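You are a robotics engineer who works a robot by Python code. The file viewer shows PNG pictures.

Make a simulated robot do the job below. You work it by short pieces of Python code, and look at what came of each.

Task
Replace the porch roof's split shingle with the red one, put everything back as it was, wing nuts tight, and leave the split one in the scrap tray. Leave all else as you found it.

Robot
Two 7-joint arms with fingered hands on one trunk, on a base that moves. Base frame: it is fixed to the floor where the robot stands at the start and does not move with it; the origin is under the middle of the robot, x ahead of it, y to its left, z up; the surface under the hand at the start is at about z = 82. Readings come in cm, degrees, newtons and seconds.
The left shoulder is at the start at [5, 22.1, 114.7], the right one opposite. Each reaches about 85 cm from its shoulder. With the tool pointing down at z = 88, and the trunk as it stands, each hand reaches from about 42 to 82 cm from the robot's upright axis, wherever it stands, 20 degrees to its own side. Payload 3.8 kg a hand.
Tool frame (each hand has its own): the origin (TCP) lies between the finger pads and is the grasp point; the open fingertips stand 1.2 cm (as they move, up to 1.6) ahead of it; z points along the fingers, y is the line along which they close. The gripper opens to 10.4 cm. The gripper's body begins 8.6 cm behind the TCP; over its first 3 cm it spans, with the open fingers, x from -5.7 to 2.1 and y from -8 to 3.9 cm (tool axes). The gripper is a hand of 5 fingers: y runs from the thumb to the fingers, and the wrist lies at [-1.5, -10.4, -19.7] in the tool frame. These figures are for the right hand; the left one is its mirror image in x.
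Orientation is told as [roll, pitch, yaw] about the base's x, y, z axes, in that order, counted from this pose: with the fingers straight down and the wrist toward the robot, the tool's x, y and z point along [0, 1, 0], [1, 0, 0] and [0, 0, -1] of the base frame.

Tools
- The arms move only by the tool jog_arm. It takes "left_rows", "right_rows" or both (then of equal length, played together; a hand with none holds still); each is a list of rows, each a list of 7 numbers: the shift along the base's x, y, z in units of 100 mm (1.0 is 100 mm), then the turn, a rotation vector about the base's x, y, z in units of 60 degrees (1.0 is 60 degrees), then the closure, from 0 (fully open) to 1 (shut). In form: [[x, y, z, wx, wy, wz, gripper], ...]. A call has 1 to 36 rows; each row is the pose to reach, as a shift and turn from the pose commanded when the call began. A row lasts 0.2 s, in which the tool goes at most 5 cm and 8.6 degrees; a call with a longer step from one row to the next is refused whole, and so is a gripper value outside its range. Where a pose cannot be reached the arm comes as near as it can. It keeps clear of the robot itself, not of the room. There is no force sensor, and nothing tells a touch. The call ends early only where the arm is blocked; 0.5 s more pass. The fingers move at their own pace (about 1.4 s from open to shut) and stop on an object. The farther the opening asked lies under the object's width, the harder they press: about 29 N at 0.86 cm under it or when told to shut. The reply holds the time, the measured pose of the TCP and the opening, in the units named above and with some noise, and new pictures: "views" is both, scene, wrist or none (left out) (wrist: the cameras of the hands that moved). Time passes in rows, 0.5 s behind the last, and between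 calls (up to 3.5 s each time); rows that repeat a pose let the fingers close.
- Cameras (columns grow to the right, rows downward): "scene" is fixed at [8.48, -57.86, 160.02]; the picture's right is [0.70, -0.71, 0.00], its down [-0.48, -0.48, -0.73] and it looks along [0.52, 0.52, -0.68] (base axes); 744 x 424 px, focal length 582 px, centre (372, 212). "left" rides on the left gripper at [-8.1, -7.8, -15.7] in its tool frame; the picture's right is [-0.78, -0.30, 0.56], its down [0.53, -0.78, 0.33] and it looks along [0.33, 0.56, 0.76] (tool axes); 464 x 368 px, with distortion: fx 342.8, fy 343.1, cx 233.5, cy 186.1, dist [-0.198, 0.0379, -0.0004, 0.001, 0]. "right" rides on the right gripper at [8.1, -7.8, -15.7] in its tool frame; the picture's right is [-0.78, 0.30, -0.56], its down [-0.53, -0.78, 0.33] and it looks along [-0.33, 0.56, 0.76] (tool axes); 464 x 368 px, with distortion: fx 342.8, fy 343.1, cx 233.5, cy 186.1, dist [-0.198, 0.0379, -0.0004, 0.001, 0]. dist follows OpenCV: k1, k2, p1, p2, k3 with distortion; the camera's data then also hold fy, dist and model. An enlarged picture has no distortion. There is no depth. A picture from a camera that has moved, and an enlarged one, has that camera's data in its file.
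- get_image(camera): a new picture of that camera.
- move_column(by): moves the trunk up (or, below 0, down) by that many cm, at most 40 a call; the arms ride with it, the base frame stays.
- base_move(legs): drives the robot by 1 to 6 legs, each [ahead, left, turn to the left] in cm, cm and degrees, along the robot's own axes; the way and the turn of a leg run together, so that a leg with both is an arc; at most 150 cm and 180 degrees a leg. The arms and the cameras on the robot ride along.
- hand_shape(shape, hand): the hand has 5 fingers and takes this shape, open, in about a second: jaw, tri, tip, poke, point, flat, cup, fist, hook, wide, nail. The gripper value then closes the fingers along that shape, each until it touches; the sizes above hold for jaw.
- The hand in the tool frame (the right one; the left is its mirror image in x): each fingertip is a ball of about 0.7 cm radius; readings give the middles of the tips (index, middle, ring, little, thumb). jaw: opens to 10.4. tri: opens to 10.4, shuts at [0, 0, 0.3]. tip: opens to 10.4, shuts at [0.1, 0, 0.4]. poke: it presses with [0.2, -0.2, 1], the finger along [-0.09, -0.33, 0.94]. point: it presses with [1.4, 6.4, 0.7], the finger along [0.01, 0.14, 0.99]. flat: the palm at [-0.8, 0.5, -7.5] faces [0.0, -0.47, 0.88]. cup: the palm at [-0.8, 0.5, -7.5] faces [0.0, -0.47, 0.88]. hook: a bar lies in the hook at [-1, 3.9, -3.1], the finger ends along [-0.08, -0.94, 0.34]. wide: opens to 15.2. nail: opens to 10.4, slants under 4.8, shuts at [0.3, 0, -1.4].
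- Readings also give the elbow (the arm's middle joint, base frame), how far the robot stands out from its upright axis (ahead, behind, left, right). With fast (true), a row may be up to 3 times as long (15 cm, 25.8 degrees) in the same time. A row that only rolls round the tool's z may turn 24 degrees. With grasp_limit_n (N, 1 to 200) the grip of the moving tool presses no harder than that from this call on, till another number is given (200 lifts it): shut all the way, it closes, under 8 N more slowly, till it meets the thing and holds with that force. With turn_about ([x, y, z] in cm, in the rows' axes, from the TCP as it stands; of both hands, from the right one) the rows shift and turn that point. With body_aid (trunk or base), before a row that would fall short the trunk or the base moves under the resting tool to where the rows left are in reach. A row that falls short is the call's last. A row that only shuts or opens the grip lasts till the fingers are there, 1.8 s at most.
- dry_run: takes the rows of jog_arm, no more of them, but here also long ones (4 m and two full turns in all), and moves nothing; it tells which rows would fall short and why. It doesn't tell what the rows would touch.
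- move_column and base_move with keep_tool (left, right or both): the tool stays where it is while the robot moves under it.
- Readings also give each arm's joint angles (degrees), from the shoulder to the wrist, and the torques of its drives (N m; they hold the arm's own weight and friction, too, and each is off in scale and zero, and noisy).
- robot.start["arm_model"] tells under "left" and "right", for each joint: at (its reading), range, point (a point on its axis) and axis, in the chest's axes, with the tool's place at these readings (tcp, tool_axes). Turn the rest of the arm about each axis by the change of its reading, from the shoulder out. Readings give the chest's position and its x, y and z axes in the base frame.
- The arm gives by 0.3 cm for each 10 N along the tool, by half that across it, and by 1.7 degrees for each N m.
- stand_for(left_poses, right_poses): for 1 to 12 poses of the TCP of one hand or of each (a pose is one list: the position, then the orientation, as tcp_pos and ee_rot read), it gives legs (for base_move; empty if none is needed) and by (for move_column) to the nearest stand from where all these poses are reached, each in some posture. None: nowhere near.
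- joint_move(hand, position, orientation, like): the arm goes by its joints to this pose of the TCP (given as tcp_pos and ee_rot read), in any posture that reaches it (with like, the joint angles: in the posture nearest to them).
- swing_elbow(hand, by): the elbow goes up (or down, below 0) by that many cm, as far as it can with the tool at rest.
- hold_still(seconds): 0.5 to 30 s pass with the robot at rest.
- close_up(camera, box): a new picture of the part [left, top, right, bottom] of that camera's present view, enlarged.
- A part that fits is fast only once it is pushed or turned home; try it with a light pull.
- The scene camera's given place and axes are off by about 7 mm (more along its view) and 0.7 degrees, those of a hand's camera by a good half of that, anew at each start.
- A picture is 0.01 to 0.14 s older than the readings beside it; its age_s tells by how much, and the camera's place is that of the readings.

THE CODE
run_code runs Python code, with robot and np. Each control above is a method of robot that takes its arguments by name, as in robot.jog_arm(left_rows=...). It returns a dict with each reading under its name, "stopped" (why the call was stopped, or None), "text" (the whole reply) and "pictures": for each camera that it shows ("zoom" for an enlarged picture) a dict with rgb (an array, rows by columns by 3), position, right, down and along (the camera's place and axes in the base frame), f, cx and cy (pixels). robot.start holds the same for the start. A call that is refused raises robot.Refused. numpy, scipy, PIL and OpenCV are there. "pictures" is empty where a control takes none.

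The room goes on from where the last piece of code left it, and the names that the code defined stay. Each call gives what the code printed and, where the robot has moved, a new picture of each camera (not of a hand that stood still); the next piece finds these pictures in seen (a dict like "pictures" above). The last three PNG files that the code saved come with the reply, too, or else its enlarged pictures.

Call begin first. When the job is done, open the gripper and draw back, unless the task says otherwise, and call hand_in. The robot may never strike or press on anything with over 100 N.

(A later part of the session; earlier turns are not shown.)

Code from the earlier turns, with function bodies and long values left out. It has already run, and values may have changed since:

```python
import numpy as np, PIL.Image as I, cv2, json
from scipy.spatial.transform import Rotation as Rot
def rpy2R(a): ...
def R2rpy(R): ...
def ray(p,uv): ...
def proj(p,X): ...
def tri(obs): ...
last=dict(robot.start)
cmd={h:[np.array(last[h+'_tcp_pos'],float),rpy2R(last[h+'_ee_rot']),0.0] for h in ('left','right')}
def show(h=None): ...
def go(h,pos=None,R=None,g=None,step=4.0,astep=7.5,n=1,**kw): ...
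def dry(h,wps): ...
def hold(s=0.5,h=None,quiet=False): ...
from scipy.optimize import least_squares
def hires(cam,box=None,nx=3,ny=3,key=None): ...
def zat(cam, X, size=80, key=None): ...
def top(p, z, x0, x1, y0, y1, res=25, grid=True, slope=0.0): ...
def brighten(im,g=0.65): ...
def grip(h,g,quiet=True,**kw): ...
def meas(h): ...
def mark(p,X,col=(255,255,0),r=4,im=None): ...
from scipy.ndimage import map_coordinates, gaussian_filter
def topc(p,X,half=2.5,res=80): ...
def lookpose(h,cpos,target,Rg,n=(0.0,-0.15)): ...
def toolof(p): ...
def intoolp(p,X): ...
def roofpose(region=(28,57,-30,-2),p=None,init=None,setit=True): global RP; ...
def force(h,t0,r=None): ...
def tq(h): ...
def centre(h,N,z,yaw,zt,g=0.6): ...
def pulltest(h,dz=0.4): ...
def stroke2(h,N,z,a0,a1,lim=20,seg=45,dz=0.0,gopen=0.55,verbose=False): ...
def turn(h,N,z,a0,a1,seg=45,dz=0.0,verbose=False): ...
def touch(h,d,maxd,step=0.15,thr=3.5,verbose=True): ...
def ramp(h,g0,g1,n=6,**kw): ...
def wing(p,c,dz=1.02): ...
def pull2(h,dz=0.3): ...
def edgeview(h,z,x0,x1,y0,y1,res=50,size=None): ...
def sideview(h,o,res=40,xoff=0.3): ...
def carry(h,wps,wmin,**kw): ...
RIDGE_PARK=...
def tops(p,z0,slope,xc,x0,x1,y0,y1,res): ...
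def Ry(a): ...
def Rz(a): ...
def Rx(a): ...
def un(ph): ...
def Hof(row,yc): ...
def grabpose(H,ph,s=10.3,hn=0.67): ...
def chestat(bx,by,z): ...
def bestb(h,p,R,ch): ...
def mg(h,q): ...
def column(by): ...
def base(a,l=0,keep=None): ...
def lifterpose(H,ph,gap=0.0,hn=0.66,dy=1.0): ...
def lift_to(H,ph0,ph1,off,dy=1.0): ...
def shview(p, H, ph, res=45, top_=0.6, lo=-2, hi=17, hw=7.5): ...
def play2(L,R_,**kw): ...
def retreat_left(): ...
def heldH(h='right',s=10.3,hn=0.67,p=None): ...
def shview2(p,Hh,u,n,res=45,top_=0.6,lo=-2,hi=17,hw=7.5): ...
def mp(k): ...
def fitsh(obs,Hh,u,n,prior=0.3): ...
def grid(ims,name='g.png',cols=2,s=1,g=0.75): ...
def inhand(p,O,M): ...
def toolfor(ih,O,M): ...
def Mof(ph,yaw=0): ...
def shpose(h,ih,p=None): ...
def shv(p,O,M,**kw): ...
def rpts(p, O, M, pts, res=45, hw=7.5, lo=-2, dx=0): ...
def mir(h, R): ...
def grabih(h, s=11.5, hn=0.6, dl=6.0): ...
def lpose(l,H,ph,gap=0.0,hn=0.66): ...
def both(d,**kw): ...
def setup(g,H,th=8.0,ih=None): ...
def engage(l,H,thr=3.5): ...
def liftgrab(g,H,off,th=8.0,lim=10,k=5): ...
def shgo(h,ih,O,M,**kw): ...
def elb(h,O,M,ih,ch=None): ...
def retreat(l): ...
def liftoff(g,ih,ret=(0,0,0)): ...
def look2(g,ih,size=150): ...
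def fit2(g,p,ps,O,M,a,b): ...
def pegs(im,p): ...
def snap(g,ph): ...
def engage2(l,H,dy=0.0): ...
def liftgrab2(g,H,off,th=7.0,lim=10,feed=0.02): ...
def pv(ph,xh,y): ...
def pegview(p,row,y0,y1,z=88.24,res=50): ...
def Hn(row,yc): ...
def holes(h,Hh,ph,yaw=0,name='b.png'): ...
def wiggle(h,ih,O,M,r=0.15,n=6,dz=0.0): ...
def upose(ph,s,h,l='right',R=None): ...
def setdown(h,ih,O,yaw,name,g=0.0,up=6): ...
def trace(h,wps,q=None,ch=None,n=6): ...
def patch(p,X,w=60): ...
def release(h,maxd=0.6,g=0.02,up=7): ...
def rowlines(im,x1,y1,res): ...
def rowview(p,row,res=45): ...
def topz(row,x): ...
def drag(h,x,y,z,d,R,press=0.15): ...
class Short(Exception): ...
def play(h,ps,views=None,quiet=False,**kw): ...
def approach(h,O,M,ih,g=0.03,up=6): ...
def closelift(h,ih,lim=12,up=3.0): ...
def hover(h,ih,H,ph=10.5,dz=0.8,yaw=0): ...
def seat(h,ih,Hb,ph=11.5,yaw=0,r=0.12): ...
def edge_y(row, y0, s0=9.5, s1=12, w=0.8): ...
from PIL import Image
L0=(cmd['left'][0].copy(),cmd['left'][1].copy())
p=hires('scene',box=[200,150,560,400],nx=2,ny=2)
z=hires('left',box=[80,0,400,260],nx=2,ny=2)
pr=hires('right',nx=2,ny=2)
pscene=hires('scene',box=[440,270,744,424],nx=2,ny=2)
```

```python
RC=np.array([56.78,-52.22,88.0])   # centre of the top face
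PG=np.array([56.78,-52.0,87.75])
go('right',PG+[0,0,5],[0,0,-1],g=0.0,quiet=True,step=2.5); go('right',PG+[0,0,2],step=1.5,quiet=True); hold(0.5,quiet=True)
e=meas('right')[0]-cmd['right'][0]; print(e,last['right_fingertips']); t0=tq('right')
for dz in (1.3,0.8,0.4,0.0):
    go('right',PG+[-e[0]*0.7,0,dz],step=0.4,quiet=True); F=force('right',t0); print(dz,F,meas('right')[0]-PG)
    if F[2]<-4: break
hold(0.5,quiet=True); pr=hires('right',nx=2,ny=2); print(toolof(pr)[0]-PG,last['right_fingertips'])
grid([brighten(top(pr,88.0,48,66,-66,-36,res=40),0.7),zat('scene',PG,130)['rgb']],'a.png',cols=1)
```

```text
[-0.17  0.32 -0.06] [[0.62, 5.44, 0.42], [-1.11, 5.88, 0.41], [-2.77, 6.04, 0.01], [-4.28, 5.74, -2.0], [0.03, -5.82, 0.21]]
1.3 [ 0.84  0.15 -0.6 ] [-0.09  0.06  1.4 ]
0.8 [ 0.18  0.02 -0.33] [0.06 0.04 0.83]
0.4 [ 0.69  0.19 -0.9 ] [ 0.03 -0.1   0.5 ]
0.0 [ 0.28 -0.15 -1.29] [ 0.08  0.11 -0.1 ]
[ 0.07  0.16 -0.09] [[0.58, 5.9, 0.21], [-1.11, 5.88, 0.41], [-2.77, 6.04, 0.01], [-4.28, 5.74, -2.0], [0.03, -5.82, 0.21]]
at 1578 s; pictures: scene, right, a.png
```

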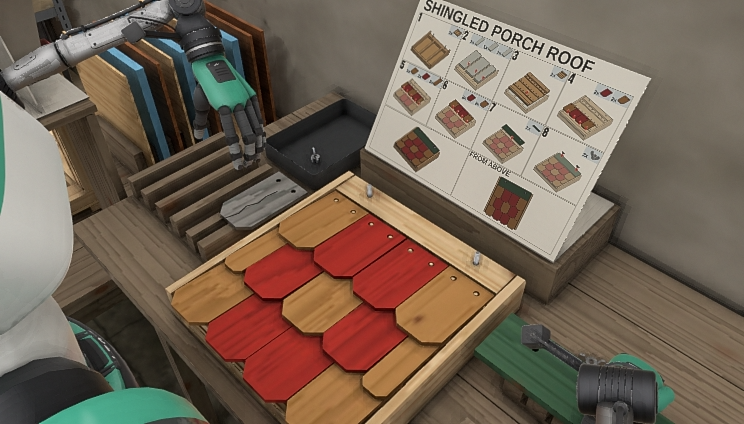

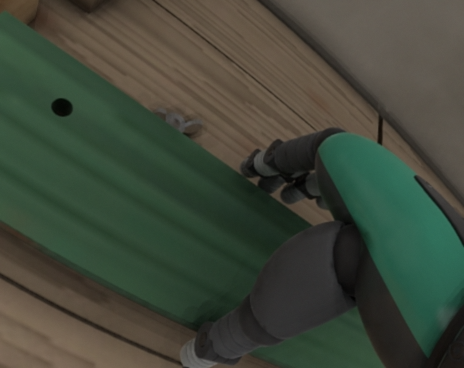

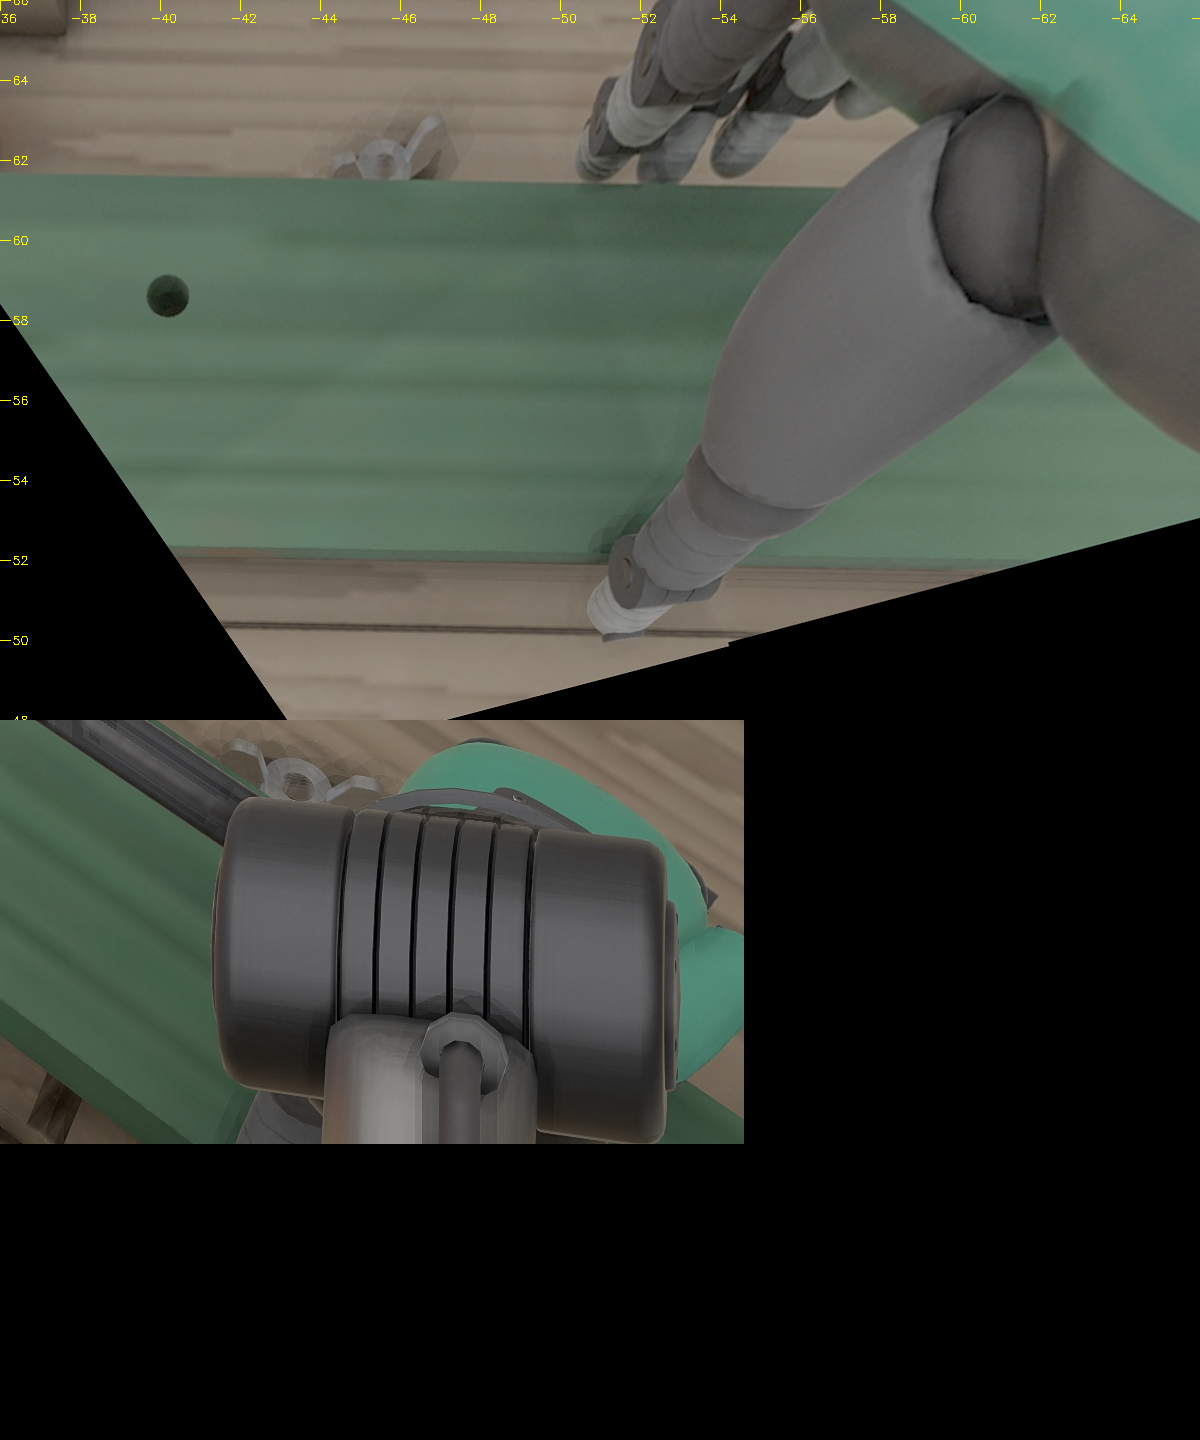

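```python
r=play('right',[(cmd['right'][0],cmd['right'][1],1.0)]*6,quiet=True,grasp_limit_n=200); print(r['right_grip_width'],r['right_fingertips'])
if not 8.4<r['right_grip_width']<9.8: raise Short('no hold')
pg0=hires('right',nx=2,ny=2)
P0=cmd['right'][0].copy(); go('right',P0+[0,0,0.9],step=0.3,quiet=True); go('right',P0+[0,0,2.2],step=0.6,quiet=True); hold(1.0,quiet=True); print(last['right_grip_width'],last['right_fingertips'])
pr=hires('right',nx=2,ny=2); dz=toolof(pr)[0][2]-toolof(pg0)[0][2]; print(dz,toolof(pr)[0]-toolof(pg0)[0])
grid([brighten(top(pg0,88.0,50,64,-72,-32,res=40),0.7),brighten(top(pr,88.0+dz,50,64,-72,-32,res=40),0.7),top(hires('scene',box=[440,270,744,424],nx=2,ny=2),88+dz,50,64,-72,-32,res=40)],'a.png',cols=1)
```

```text
9.28 [[0.57, 5.21, 0.47], [-1.1, 4.88, 0.43], [-2.72, 4.9, 0.07], [-4.23, 4.43, -1.36], [-0.01, -5.32, 0.24]]
9.24 [[0.57, 5.21, 0.47], [-1.1, 4.88, 0.43], [-2.72, 4.9, 0.07], [-4.19, 4.68, -1.42], [-0.01, -5.32, 0.24]]
2.2527773638516777 [ 0.11 -0.13  2.25]
at 1583 s; pictures: scene, right, a.png
```

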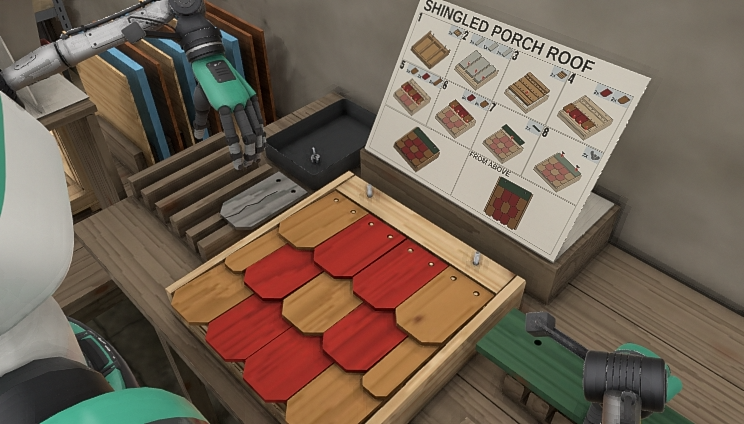

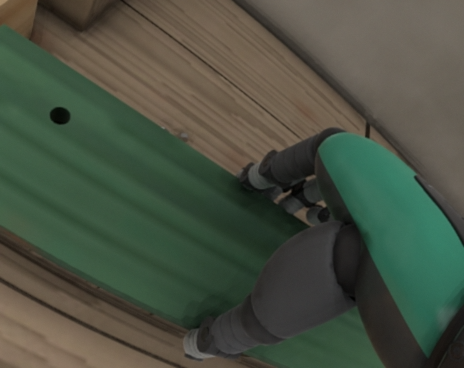

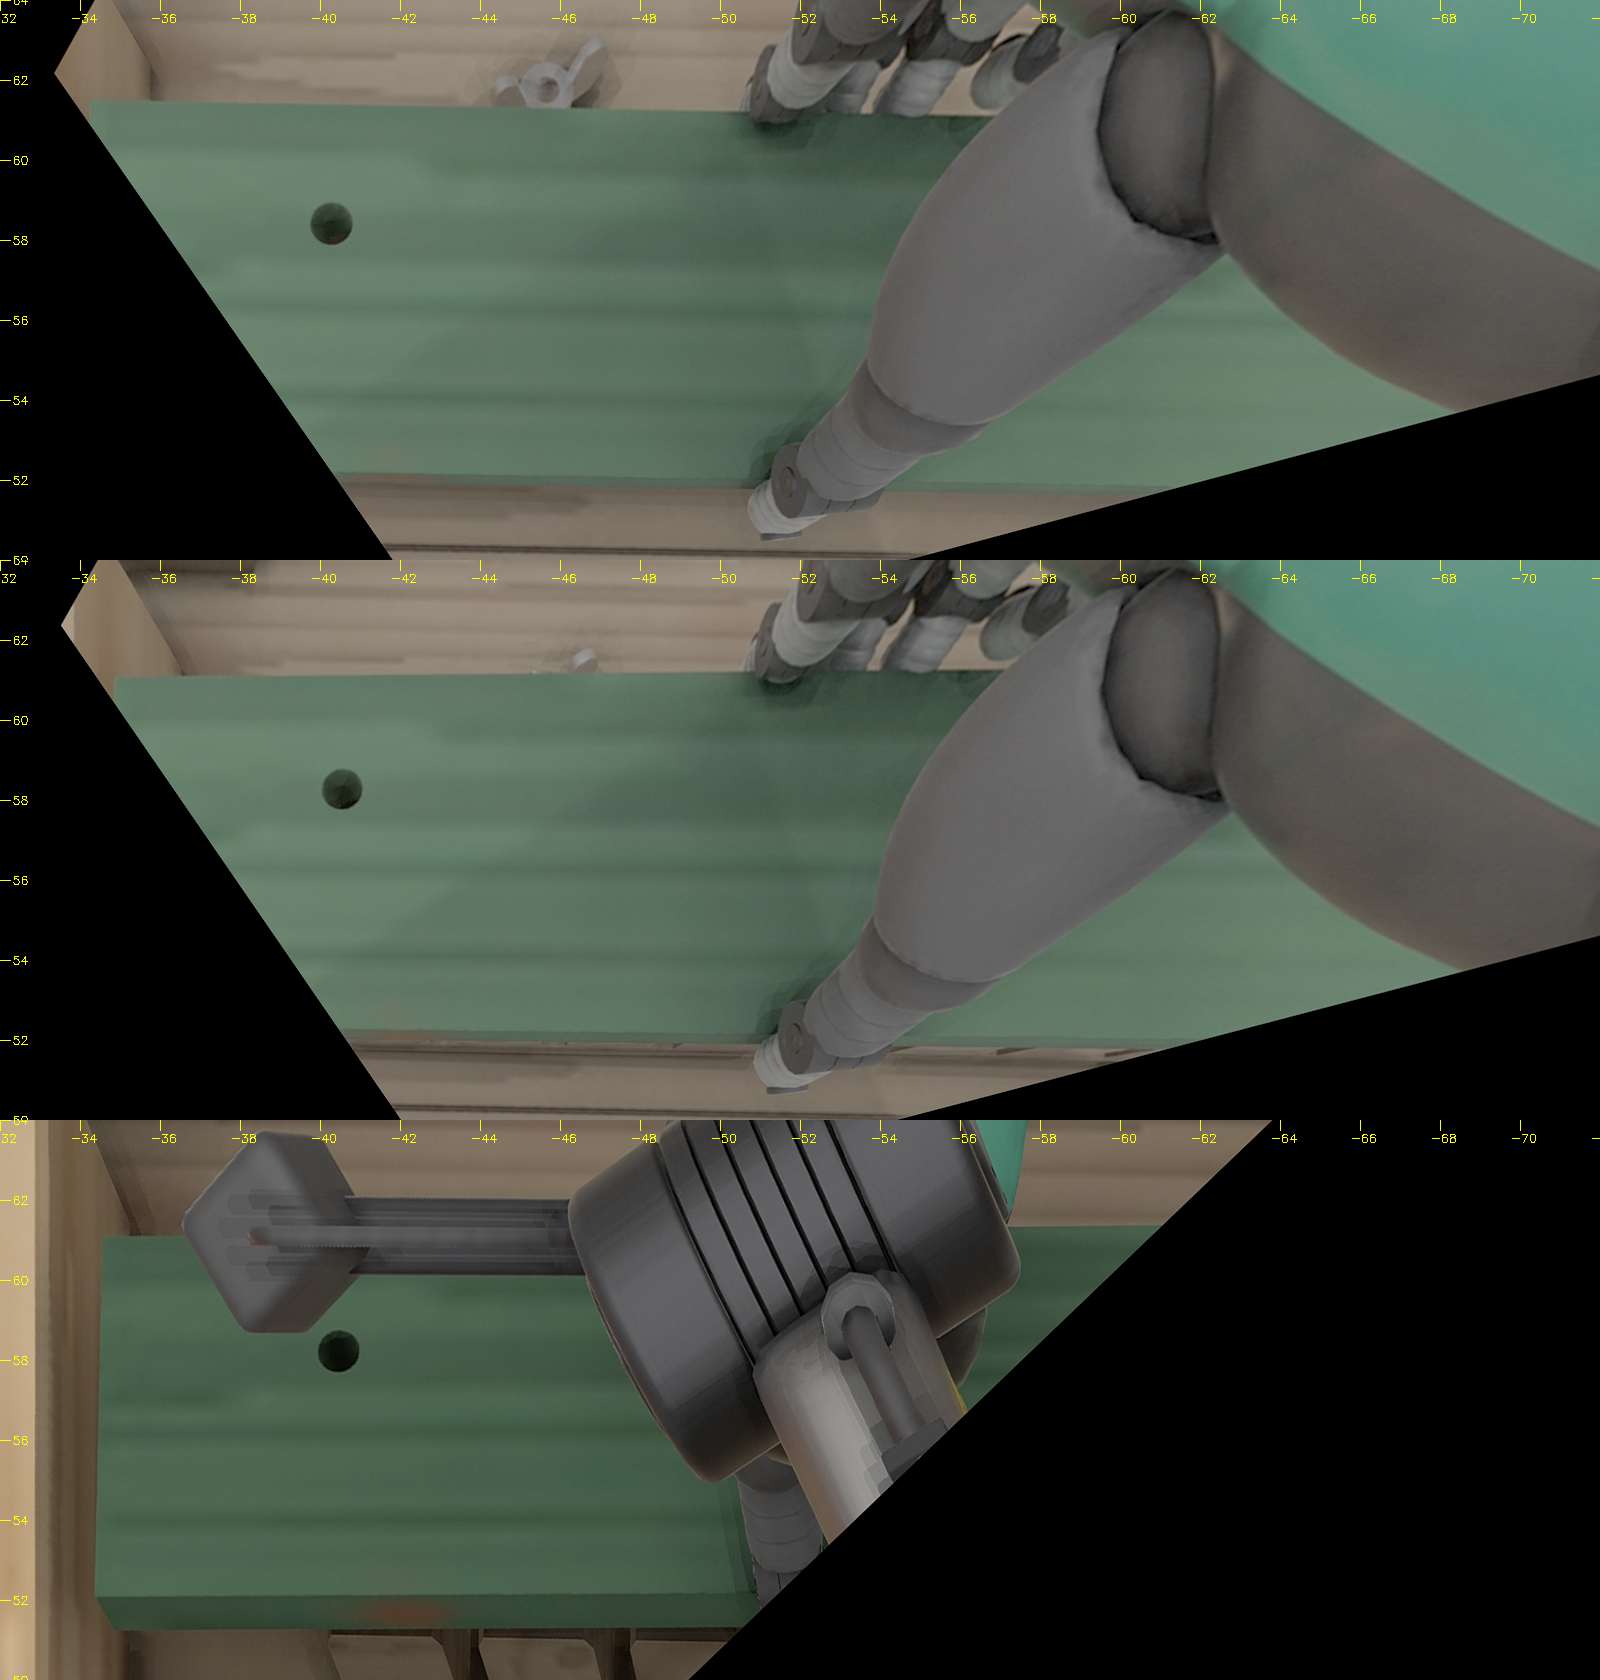

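```python
def holepix(p,X,half=1.6,res=80):
    im=topc(p,X,half,res); g=gaussian_filter(im[...,1].astype(float),2); 
    thr=(np.median(g)+g.min())/2; m=(g<thr).astype(np.uint8); n,lab,st,cen=cv2.connectedComponentsWithStats(m)
    k=1+np.argmax(st[1:,4]); u,v=cen[k]; c=half*res
    return np.array([X[0]-(v-c+0.5)/res,X[1]-(u-c+0.5)/res,X[2]]),2*np.sqrt(st[k,4]/np.pi)/res
for i in range(4):
    z=zat('right',[58.3,-40.5,90.0],80); c,d=holepix(z,np.array([58.3,-40.5,90.0])); print(c,d,intoolp(z,c),last['right_grip_width'])
    hold(1.5,quiet=True)
```

```text
[ 58.39 -40.51  90.  ] 0.9802540328493008 [11.55  1.25  0.02] 9.24
[ 58.4 -40.5  90. ] 0.9826864287299764 [11.55  1.25  0.02] 9.23
[ 58.17 -40.53  90.  ] 0.9766959302449498 [11.52  1.01  0.02] 9.23
[ 58.25 -40.51  90.  ] 0.9801525520236394 [11.54  1.1   0.02] 9.25
at 1589 s; pictures: scene, 2924_zoom.png, 2927_zoom.png, 2930_zoom.png
```

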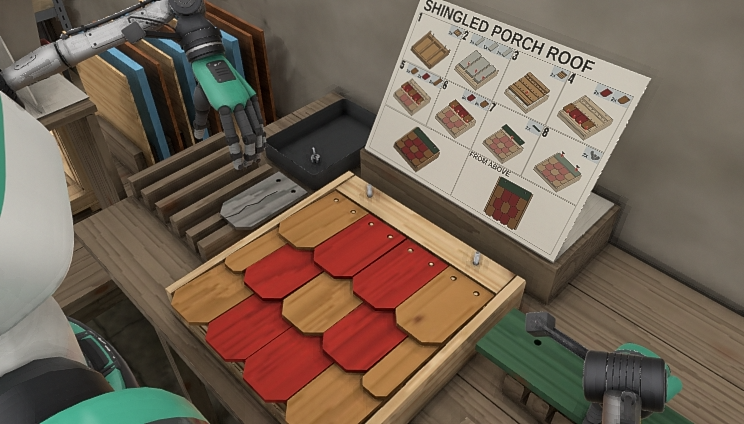

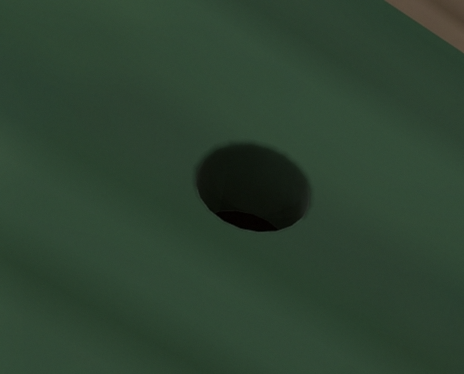

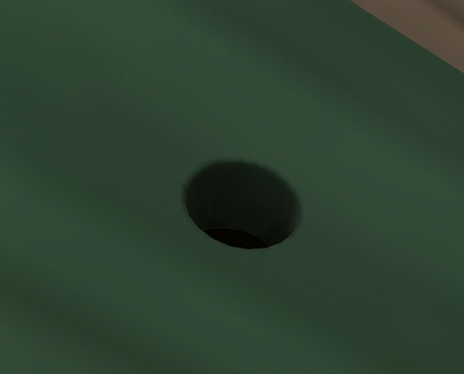

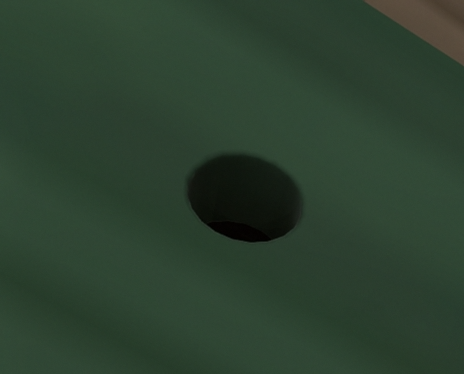

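```python
for i in range(6):
    z=zat('right',[58.3,-40.5,90.0],80); c,d=holepix(z,np.array([58.3,-40.5,90.0])); zs=zat('scene',[58.3,-40.5,90.0],80); cs,ds=holepix(zs,np.array([58.3,-40.5,90.0]),half=1.0)
    print(intoolp(z,c),round(d,3),cs,tri([(z,proj(z,c)[0]),(zs,proj(zs,cs)[0])]),last['right_fingertips'])
    hold(1.0,quiet=True)
Image.fromarray(z['rgb']).save('a.png')
```

```text
[11.58  1.24  0.02] 0.98 [ 58.36 -40.38  90.  ] (array([ 58.35, -40.44,  90.04]), [0.05, 0.05]) [[0.69, 5.14, 0.48], [-1.1, 4.88, 0.43], [-2.77, 4.87, 0.0], [-4.23, 4.82, -1.34], [0.0, -5.23, 0.25]]
[11.52  1.04  0.02] 0.983 [ 58.17 -40.43  90.  ] (array([ 58.18, -40.48,  90.  ]), [0.05, 0.05]) [[0.69, 5.14, 0.48], [-1.1, 4.88, 0.43], [-2.77, 4.87, 0.0], [-4.23, 4.82, -1.34], [-0.08, -5.47, 0.28]]
[11.59  1.25  0.02] 0.999 [ 58.31 -40.39  90.  ] (array([ 58.65, -40.33,  89.55]), [0.05, 0.05]) [[0.51, 4.99, 0.51], [-1.1, 4.88, 0.43], [-2.77, 4.87, 0.0], [-4.23, 4.82, -1.34], [0.02, -5.27, 0.33]]
[11.75  1.86  0.02] 0.966 [ 58.97 -40.17  90.  ] (array([ 58.97, -40.25,  90.03]), [0.08, 0.08]) [[0.51, 4.99, 0.51], [-1.1, 4.88, 0.43], [-2.77, 4.87, 0.0], [-4.23, 4.82, -1.34], [0.02, -5.27, 0.33]]
[11.75  1.88  0.03] 0.968 [ 59.01 -40.16  90.  ] (array([ 58.89, -40.29,  90.2 ]), [0.08, 0.08]) [[0.6, 5.08, 0.46], [-1.02, 4.87, 0.38], [-2.77, 4.87, 0.0], [-4.23, 4.82, -1.34], [0.02, -5.27, 0.33]]
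[11.61  1.25  0.02] 0.994 [ 58.4  -40.33  90.  ] (array([ 58.25, -40.44,  90.24]), [0.05, 0.05]) [[0.69, 5.05, 0.44], [-1.02, 4.87, 0.38], [-2.77, 4.87, 0.0], [-4.23, 4.82, -1.34], [-0.12, -5.24, 0.34]]
at 1595 s; pictures: scene, a.png
```

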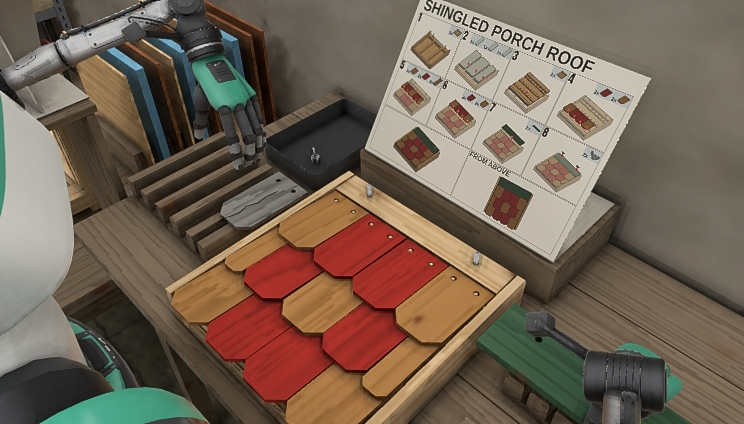

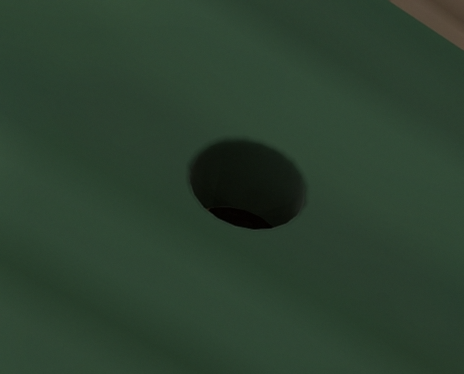

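```python
def watch(n=6,X=np.array([58.3,-40.5,90.0])):
    for i in range(n):
        z=zat('right',X,80); c,d=holepix(z,X); T=np.array(last['right_fingertips'])
        print(intoolp(z,c),round(d,3),T[:,1],T[:,2],last['right_grip_width'])
        hold(0.8,quiet=True)
    return z
grip('right',1.0,grasp_limit_n=16)
z=watch(8); Image.fromarray(z['rgb']).save('a.png')
```

```text
[11.77  1.88  0.02] 0.963 [ 5.21  4.99  4.96  4.82 -5.36] [ 0.51  0.36  0.04 -1.34  0.32] 9.2
[11.61  1.38  0.02] 0.998 [ 5.21  4.88  4.99  4.82 -5.37] [ 0.51  0.43 -0.04 -1.34  0.33] 9.43
[11.6   1.33  0.02] 0.992 [ 5.21  5.04  4.99  4.82 -5.37] [ 0.51  0.58 -0.04 -1.34  0.33] 9.43
[11.6   1.33  0.02] 0.992 [ 5.21  5.04  4.99  4.82 -5.37] [ 0.51  0.58 -0.04 -1.34  0.33] 9.43
[11.6   1.33  0.02] 0.993 [ 5.21  5.04  4.99  4.82 -5.37] [ 0.51  0.58 -0.04 -1.34  0.33] 9.43
[11.6   1.33  0.02] 0.994 [ 5.21  5.04  4.99  4.82 -5.37] [ 0.51  0.58 -0.04 -1.34  0.33] 9.43
[11.6   1.33  0.02] 0.993 [ 5.21  5.04  4.99  4.82 -5.37] [ 0.51  0.58 -0.04 -1.34  0.33] 9.43
[11.6   1.33  0.02] 0.993 [ 5.21  5.04  4.99  4.82 -5.37] [ 0.51  0.58 -0.04 -1.34  0.33] 9.43
at 1602 s; pictures: scene, right, a.png
```

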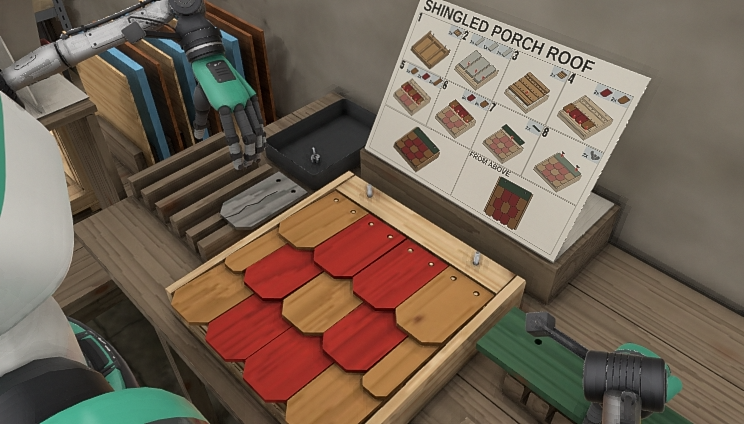

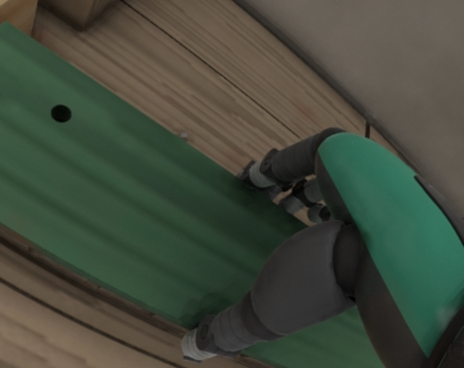

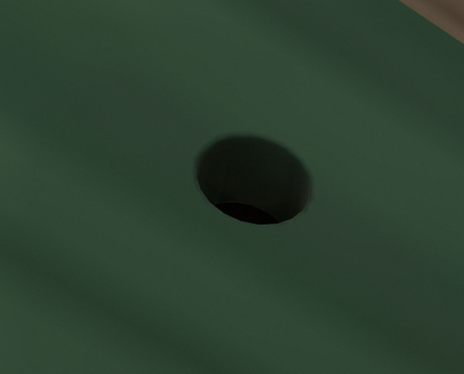

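```python
print(dry('right',[([56.8,-52,95.5],[0,0,-1]),([58,-32,95.5],[0,0,0]),([62,-12.3,95.5],[0,0,0]),([64.1,-12.3,94.6],[0,0,0]),([64.1,-12.3,89.6],[0,0,0])]))
carry('right',[([56.8,-52,92.5],None),([56.8,-51,95.5],None)],8.6,step=1.0)
carry('right',[([56.8,-42,95.5],None),([57.5,-32,95.5],rpy2R([0,0,0])),([59,-22,95.5],None),([61,-12.3,95.5],None),([64.1,-12.3,95.0],None)],8.6,step=1.5)
hold(0.8,quiet=True)
pr=hires('right',nx=2,ny=2); pscene=hires('scene',box=[280,120,600,340],nx=2,ny=2); zt=toolof(pr)[0][2]+0.3; print(toolof(pr)[0],zt,last['right_fingertips'])
grid([brighten(top(pr,zt,57,71,-33,8,res=40),0.7),top(pscene,zt,57,71,-33,8,res=40)],'a.png',cols=1)
```

```text
every row is in reach
right fingertips at the last pose, as now bent (base frame): [[69.3, -11.6, 89.2], [69.0, -13.3, 89.2], [69.0, -15.0, 89.7], [68.9, -16.4, 91.1], [58.7, -12.2, 89.3]]
carried [ 56.67 -50.97  95.44] [0.1, -0.2, -1.1] 9.44
carried [ 64.26 -12.32  94.93] [0.1, 0.0, -0.1] 9.4
[ 64.19 -12.31  95.08] 95.37917242281078 [[0.61, 5.17, 0.54], [-1.09, 4.88, 0.51], [-2.8, 4.89, 0.02], [-4.23, 4.82, -1.34], [-0.03, -5.42, 0.3]]
at 1613 s; pictures: scene, right, a.png
```

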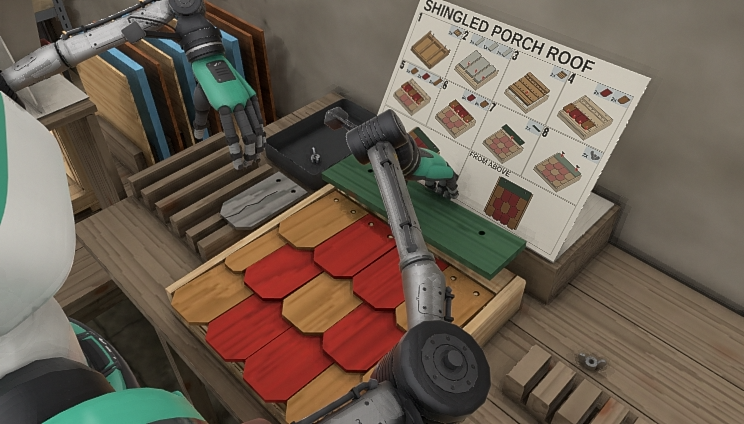

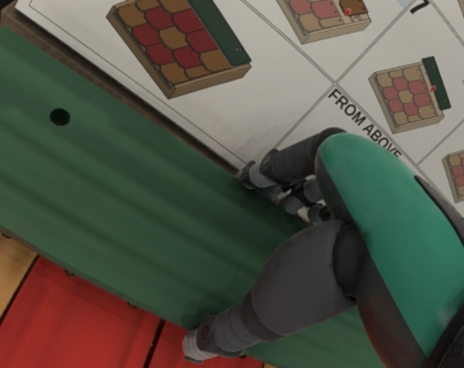

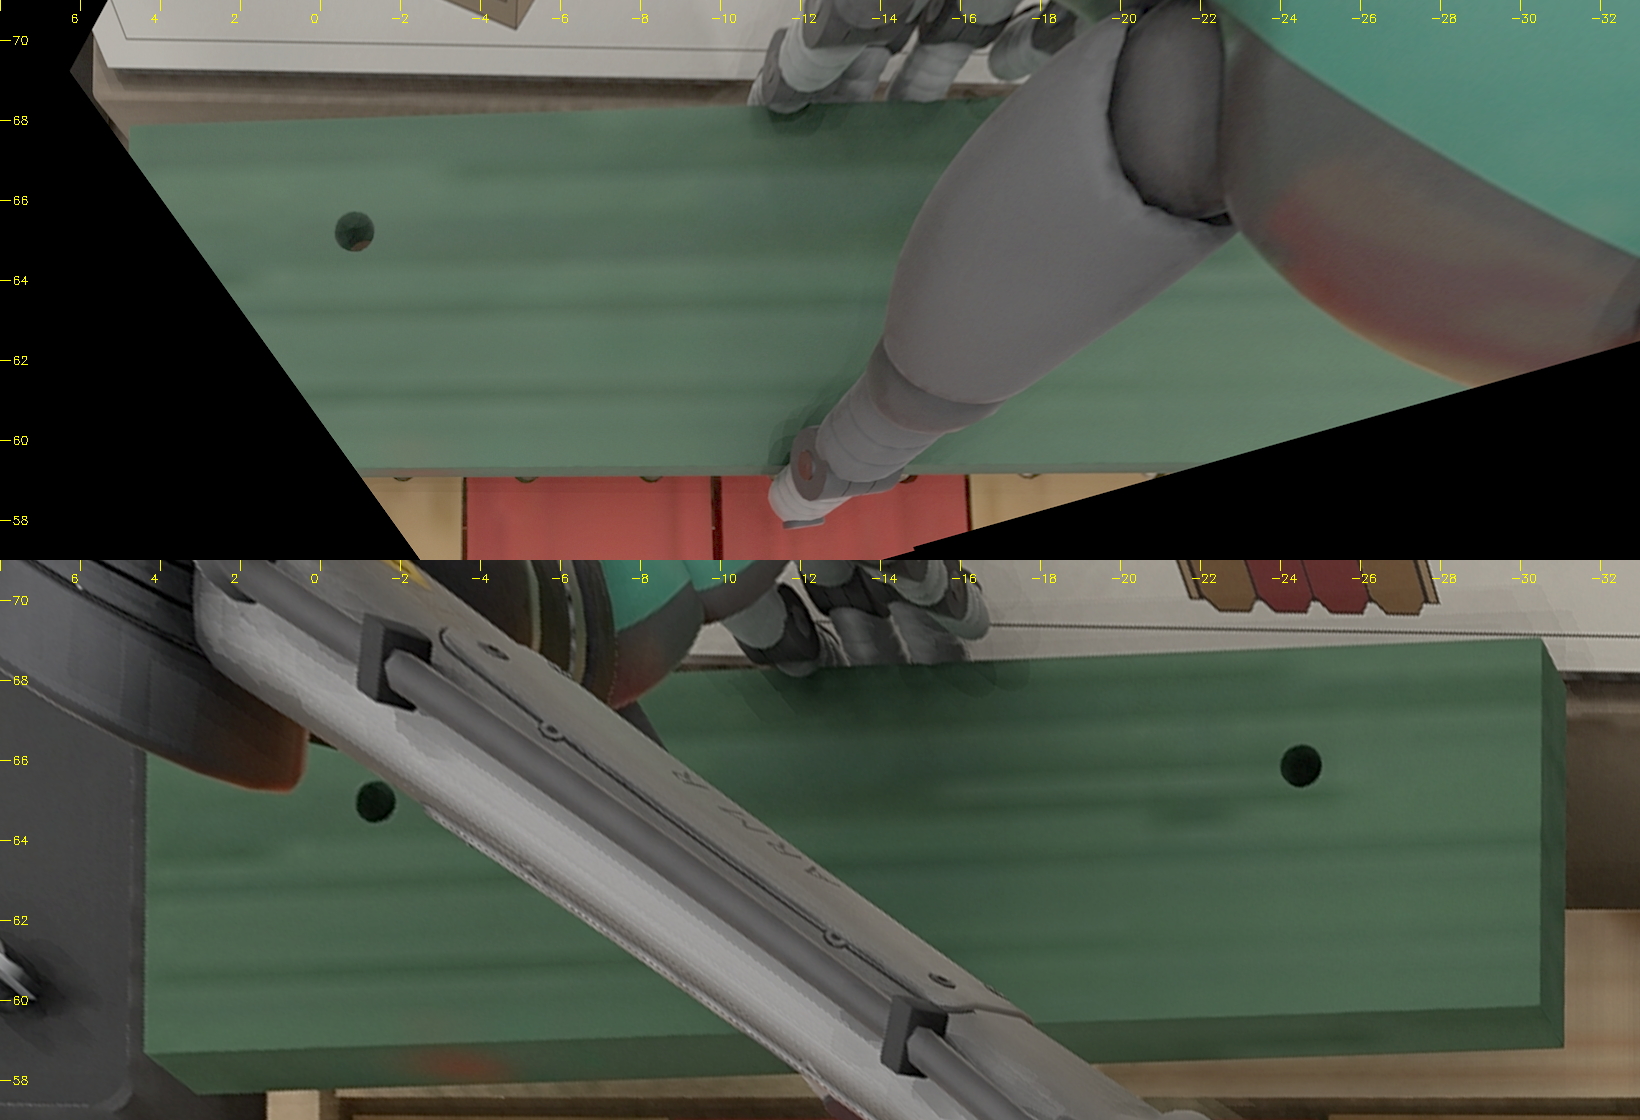

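```python
Pl,Rl=lookpose('left',np.array([50,20,118.]),[65.4,-0.6,92],cmd['left'][1],n=(-0.25,-0.3)); print(Pl,R2rpy(Rl),dry('left',[(Pl,Rl)]))
BP=dict(hl=(0,12,0),hr=(0,-12,0),fl=(3,18.05,0),fr=(3,-18.05,0),nl=(-6.2,18.05,0),nr=(-6.2,-18.05,0))
def tpx(p,z,u,v,x1=71,y1=8,res=40): return proj(p,[x1-v/res,y1-u/res,z])[0]
def fitb(obs,O0):
    def pose(x): return np.array(O0)+x[:3],Rot.from_rotvec(np.radians(x[3:])).as_matrix()
    def res(x):
        O,M=pose(x); e=[]
        for p,pts in obs:
            for k,uv in pts.items():
                X=O+M@np.array(BP[k],float); o,v=ray(p,uv); d=X-o; e+=list((d-v*(d@v))/0.05)
        return np.r_[e,x[:3]*0.1,x[3:]*0.05]
    r=least_squares(res,np.zeros(6)); O,M=pose(r.x); print('O',O,'rot xyz',r.x[3:],'res',np.linalg.norm(r.fun[:-6].reshape(-1,3),axis=1)*0.05); return O,M
Ob,Mb=fitb([(pr,dict(hl=tpx(pr,zt,354,231),fl=tpx(pr,zt,129,127))),(pscene,dict(hl=tpx(pscene,zt,376,242),hr=tpx(pscene,zt,1301,206),fr=tpx(pscene,zt,1541,78),nr=tpx(pscene,zt,1540,445),nl=tpx(pscene,zt,145,494)))],[65.5,-12.5,95.3])
ihB=inhand(pr,Ob,Mb); print(ihB[0],Ob+Mb@BP['hl'],Ob+Mb@BP['hr'])
```

```text
[56.68 18.37 99.84] [ -7.01  14.68 -77.05] every row is in reach
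left fingertips at the last pose, as now bent (base frame): [[57.2, 12.9, 98.3], [58.8, 13.3, 98.0], [60.6, 13.6, 98.2], [62.3, 13.7, 99.9], [55.3, 24.0, 101.3]]
O [ 65.69 -12.64  95.04] rot xyz [-2.38  0.45  0.05] res [0.03 0.03 0.01 0.03 0.01 0.01 0.01]
[-0.33  1.5   0.05] [65.68 -0.65 94.54] [ 65.7  -24.63  95.53]
at 1613 s; pictures: scene
```

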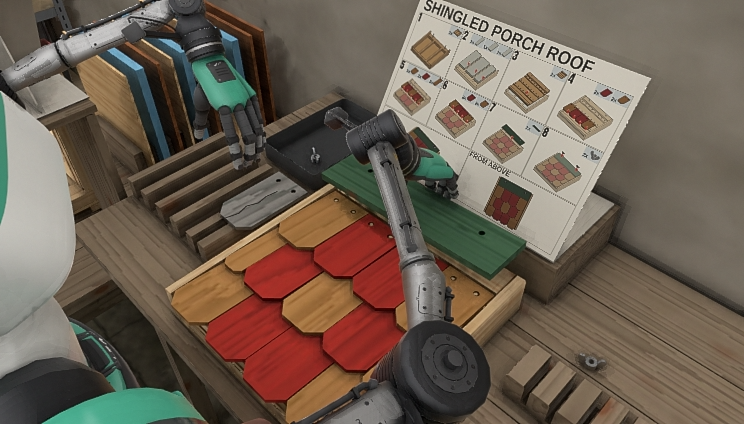

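```python
pstud=p; print(pstud['cam'],pstud['rgb'].shape)
go('left',Pl,Rl,quiet=True,step=3); hold(0.6,quiet=True)
SL=np.array([65.42,-0.6,91.4]); SR=np.array([65.43,-24.58,91.4])
zl=zat('left',[65.4,-0.6,92.5],120)
ims=[]
for S in (SL,SR):
    im=topc(pstud,S,2.0,100).copy(); cv2.circle(im,(200,200),40,(255,255,0),1); ims.append(im)
grid(ims+[mark(zl,[SL,Ob+Mb@BP['hl']],im=brighten(zl['rgb'],0.7).copy())],'a.png',cols=3)
```

```text
scene (829, 1327, 3)
at 1615 s; pictures: scene, left, a.png
```

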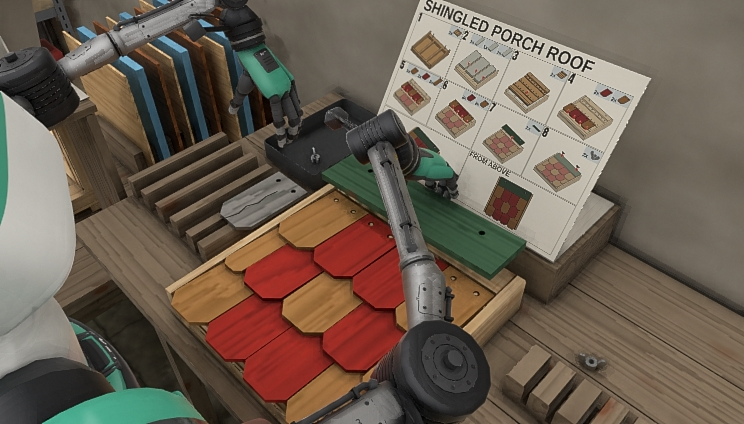

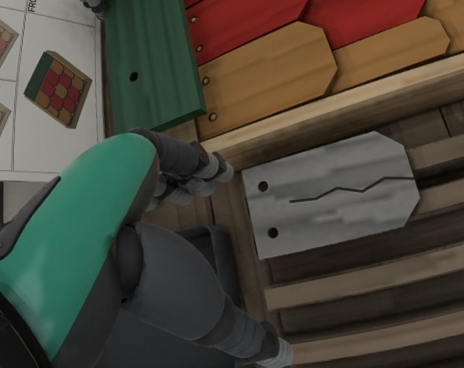

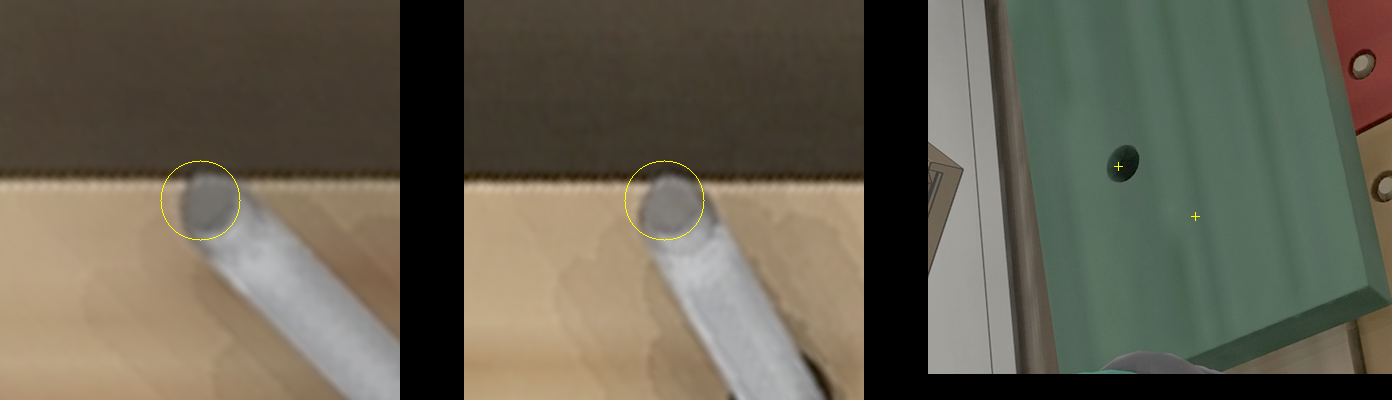

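```python
SL=np.array([65.40,-0.68,91.38]); SR=np.array([65.40,-24.65,91.38]); SC=(SL+SR)/2
def bgo(O,roll=-1.0,yaw=0.0,pitch=0.0,**kw): return shgo('right',ihB,np.array(O,float),Rz(yaw)@Ry(pitch)@Rx(roll),**kw)
def bholes(zt,name='a.png',roll=-1.0):
    out={}; ims=[]
    for nm,S,s in (('L',SL,1),('R',SR,-1)):
        X=np.r_[S[:2],zt+s*12*np.sin(np.radians(roll))]; obs=[]
        for cam in (('scene','left','right') if nm=='L' else ('scene',)):
            z=zat(cam,X,60 if cam=='scene' else 78); c,d=holepix(z,X,half=1.2); obs.append((z,proj(z,c)[0]))
            im=brighten(topc(z,X,2.0,100),0.6).copy(); cv2.circle(im,(200,200),52,(255,255,0),1); ims.append(im); print(nm,cam,'off',(c-X)[:2],round(d,2))
        if len(obs)>1: print('   tri',tri(obs))
    grid(ims,name,cols=4)
bgo(np.r_[SC[:2],93.8],step=0.8); bgo(np.r_[SC[:2],92.95],step=0.4); hold(0.8,quiet=True)
print(shpose('right',ihB)[0]); bholes(92.95)
```

```text
[ 65.23 -12.81  92.84]
L scene off [-0.09  0.73] 1.57
L left off [-0.27 -0.02] 1.01
L right off [-0.22 -0.01] 0.97
   tri (array([64.94, -0.53, 93.12]), [0.19, 0.11, 0.25])
R scene off [ 0.04 -0.02] 1.01
at 1618 s; pictures: scene, right, a.png
```

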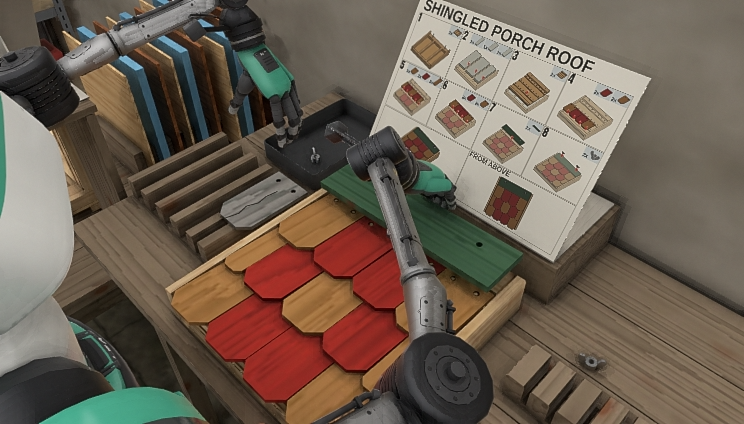

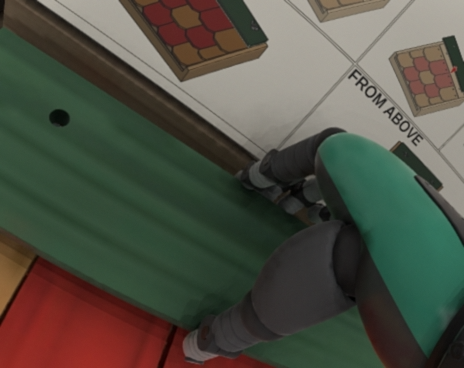

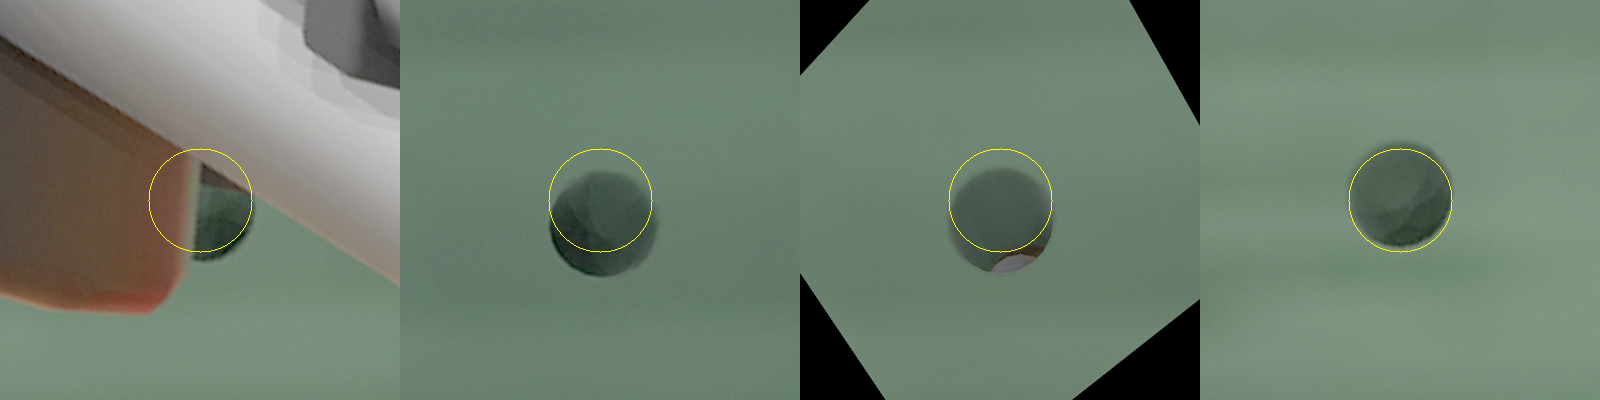

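```python
C0=SC[:2]+[0.04,0.05]; yw=-0.43
bgo(np.r_[C0,92.95],yaw=yw); t0=tq('right')
for z in (92.7,92.45,92.2,91.95):
    bgo(np.r_[C0,z],yaw=yw,step=0.15); F=force('right',t0); print(z,F,shpose('right',ihB)[0],last['right_grip_width'])
    if F[2]<-3: break
hold(0.5,quiet=True); bholes(z)
```

```text
92.7 [ 0.77  0.66 -0.89] [ 65.31 -12.65  92.63] 9.43
92.45 [ 0.59  0.44 -0.85] [ 65.35 -12.56  92.51] 9.43
92.2 [ 0.02 -0.71 -0.53] [ 65.47 -12.72  92.3 ] 9.43
91.95 [ 0.91  0.9  -1.18] [ 65.46 -12.53  91.93] 9.43
L scene off [-0.16  0.78] 1.45
L left off [0.01 0.14] 0.93
L right off [ 0.24 -0.02] 0.81
   tri (array([65.22, -0.43, 92.05]), [0.36, 0.12, 0.41])
R scene off [0.14 0.25] 1.01
at 1622 s; pictures: scene, right, a.png
```

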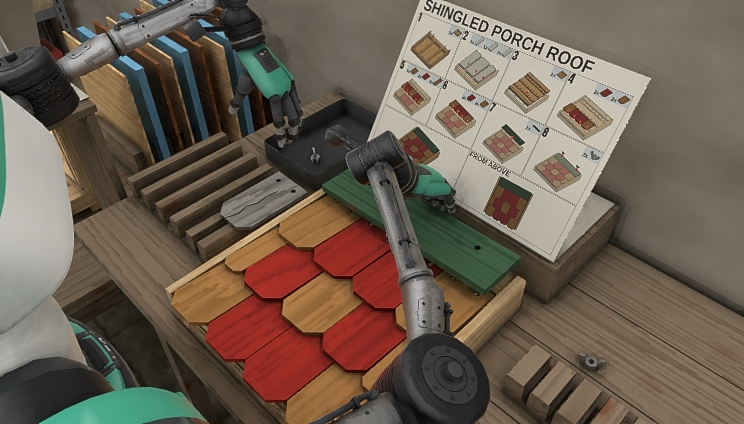

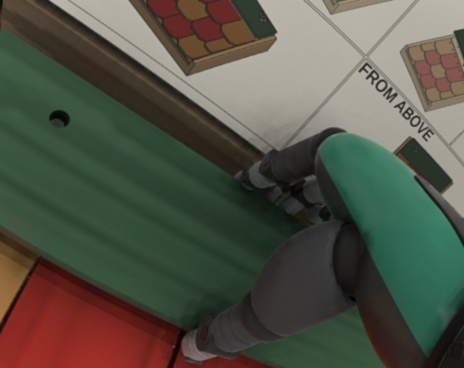

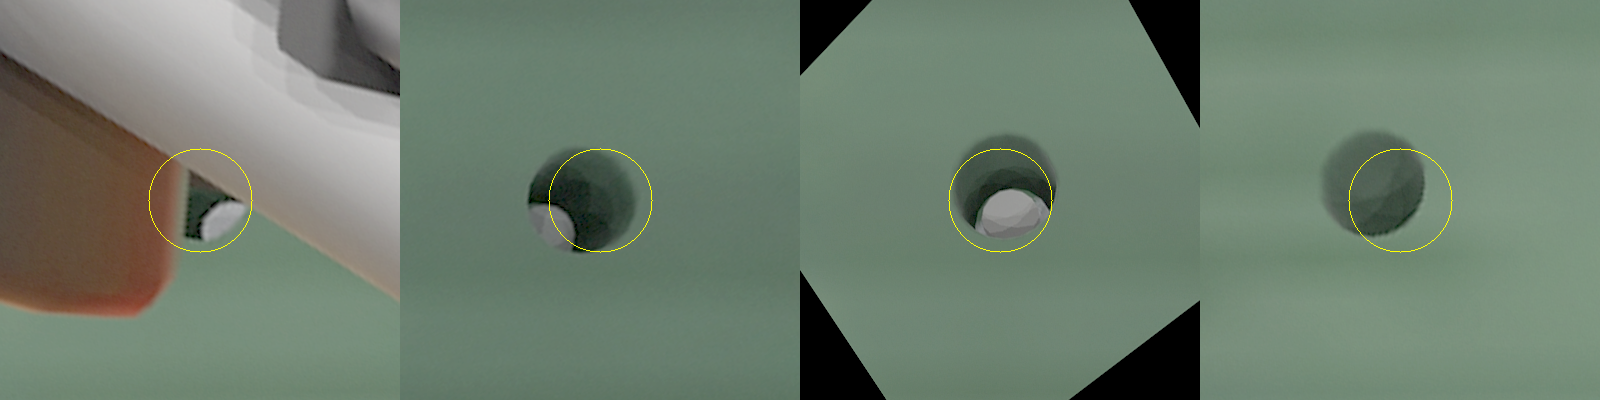

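```python
C0=C0+[0,-0.17]
bgo(np.r_[C0,91.95],yaw=yw); wiggle('right',ihB,np.r_[C0,91.95],Rz(yw)@Rx(-1.0),r=0.07)
for z in (91.7,91.45):
    bgo(np.r_[C0,z],yaw=yw,roll=-0.6,step=0.15); F=force('right',t0); print(z,F,shpose('right',ihB)[0],last['right_grip_width'])
    if F[2]<-3: break
hold(0.5,quiet=True); bholes(z,roll=-0.6)
```

```text
91.7 [ 0.03 -1.64 -3.  ] [ 65.44 -12.69  91.9 ] 9.4
L scene off [-0.32  0.57] 1.73
L left off [-0.45  0.14] 0.68
L right off [-0.26 -0.08] 0.55
   tri (array([64.91, -0.54, 91.78]), [0.22, 0.13, 0.29])
R scene off [0.46 0.41] 1.01
at 1625 s; pictures: scene, a.png
```

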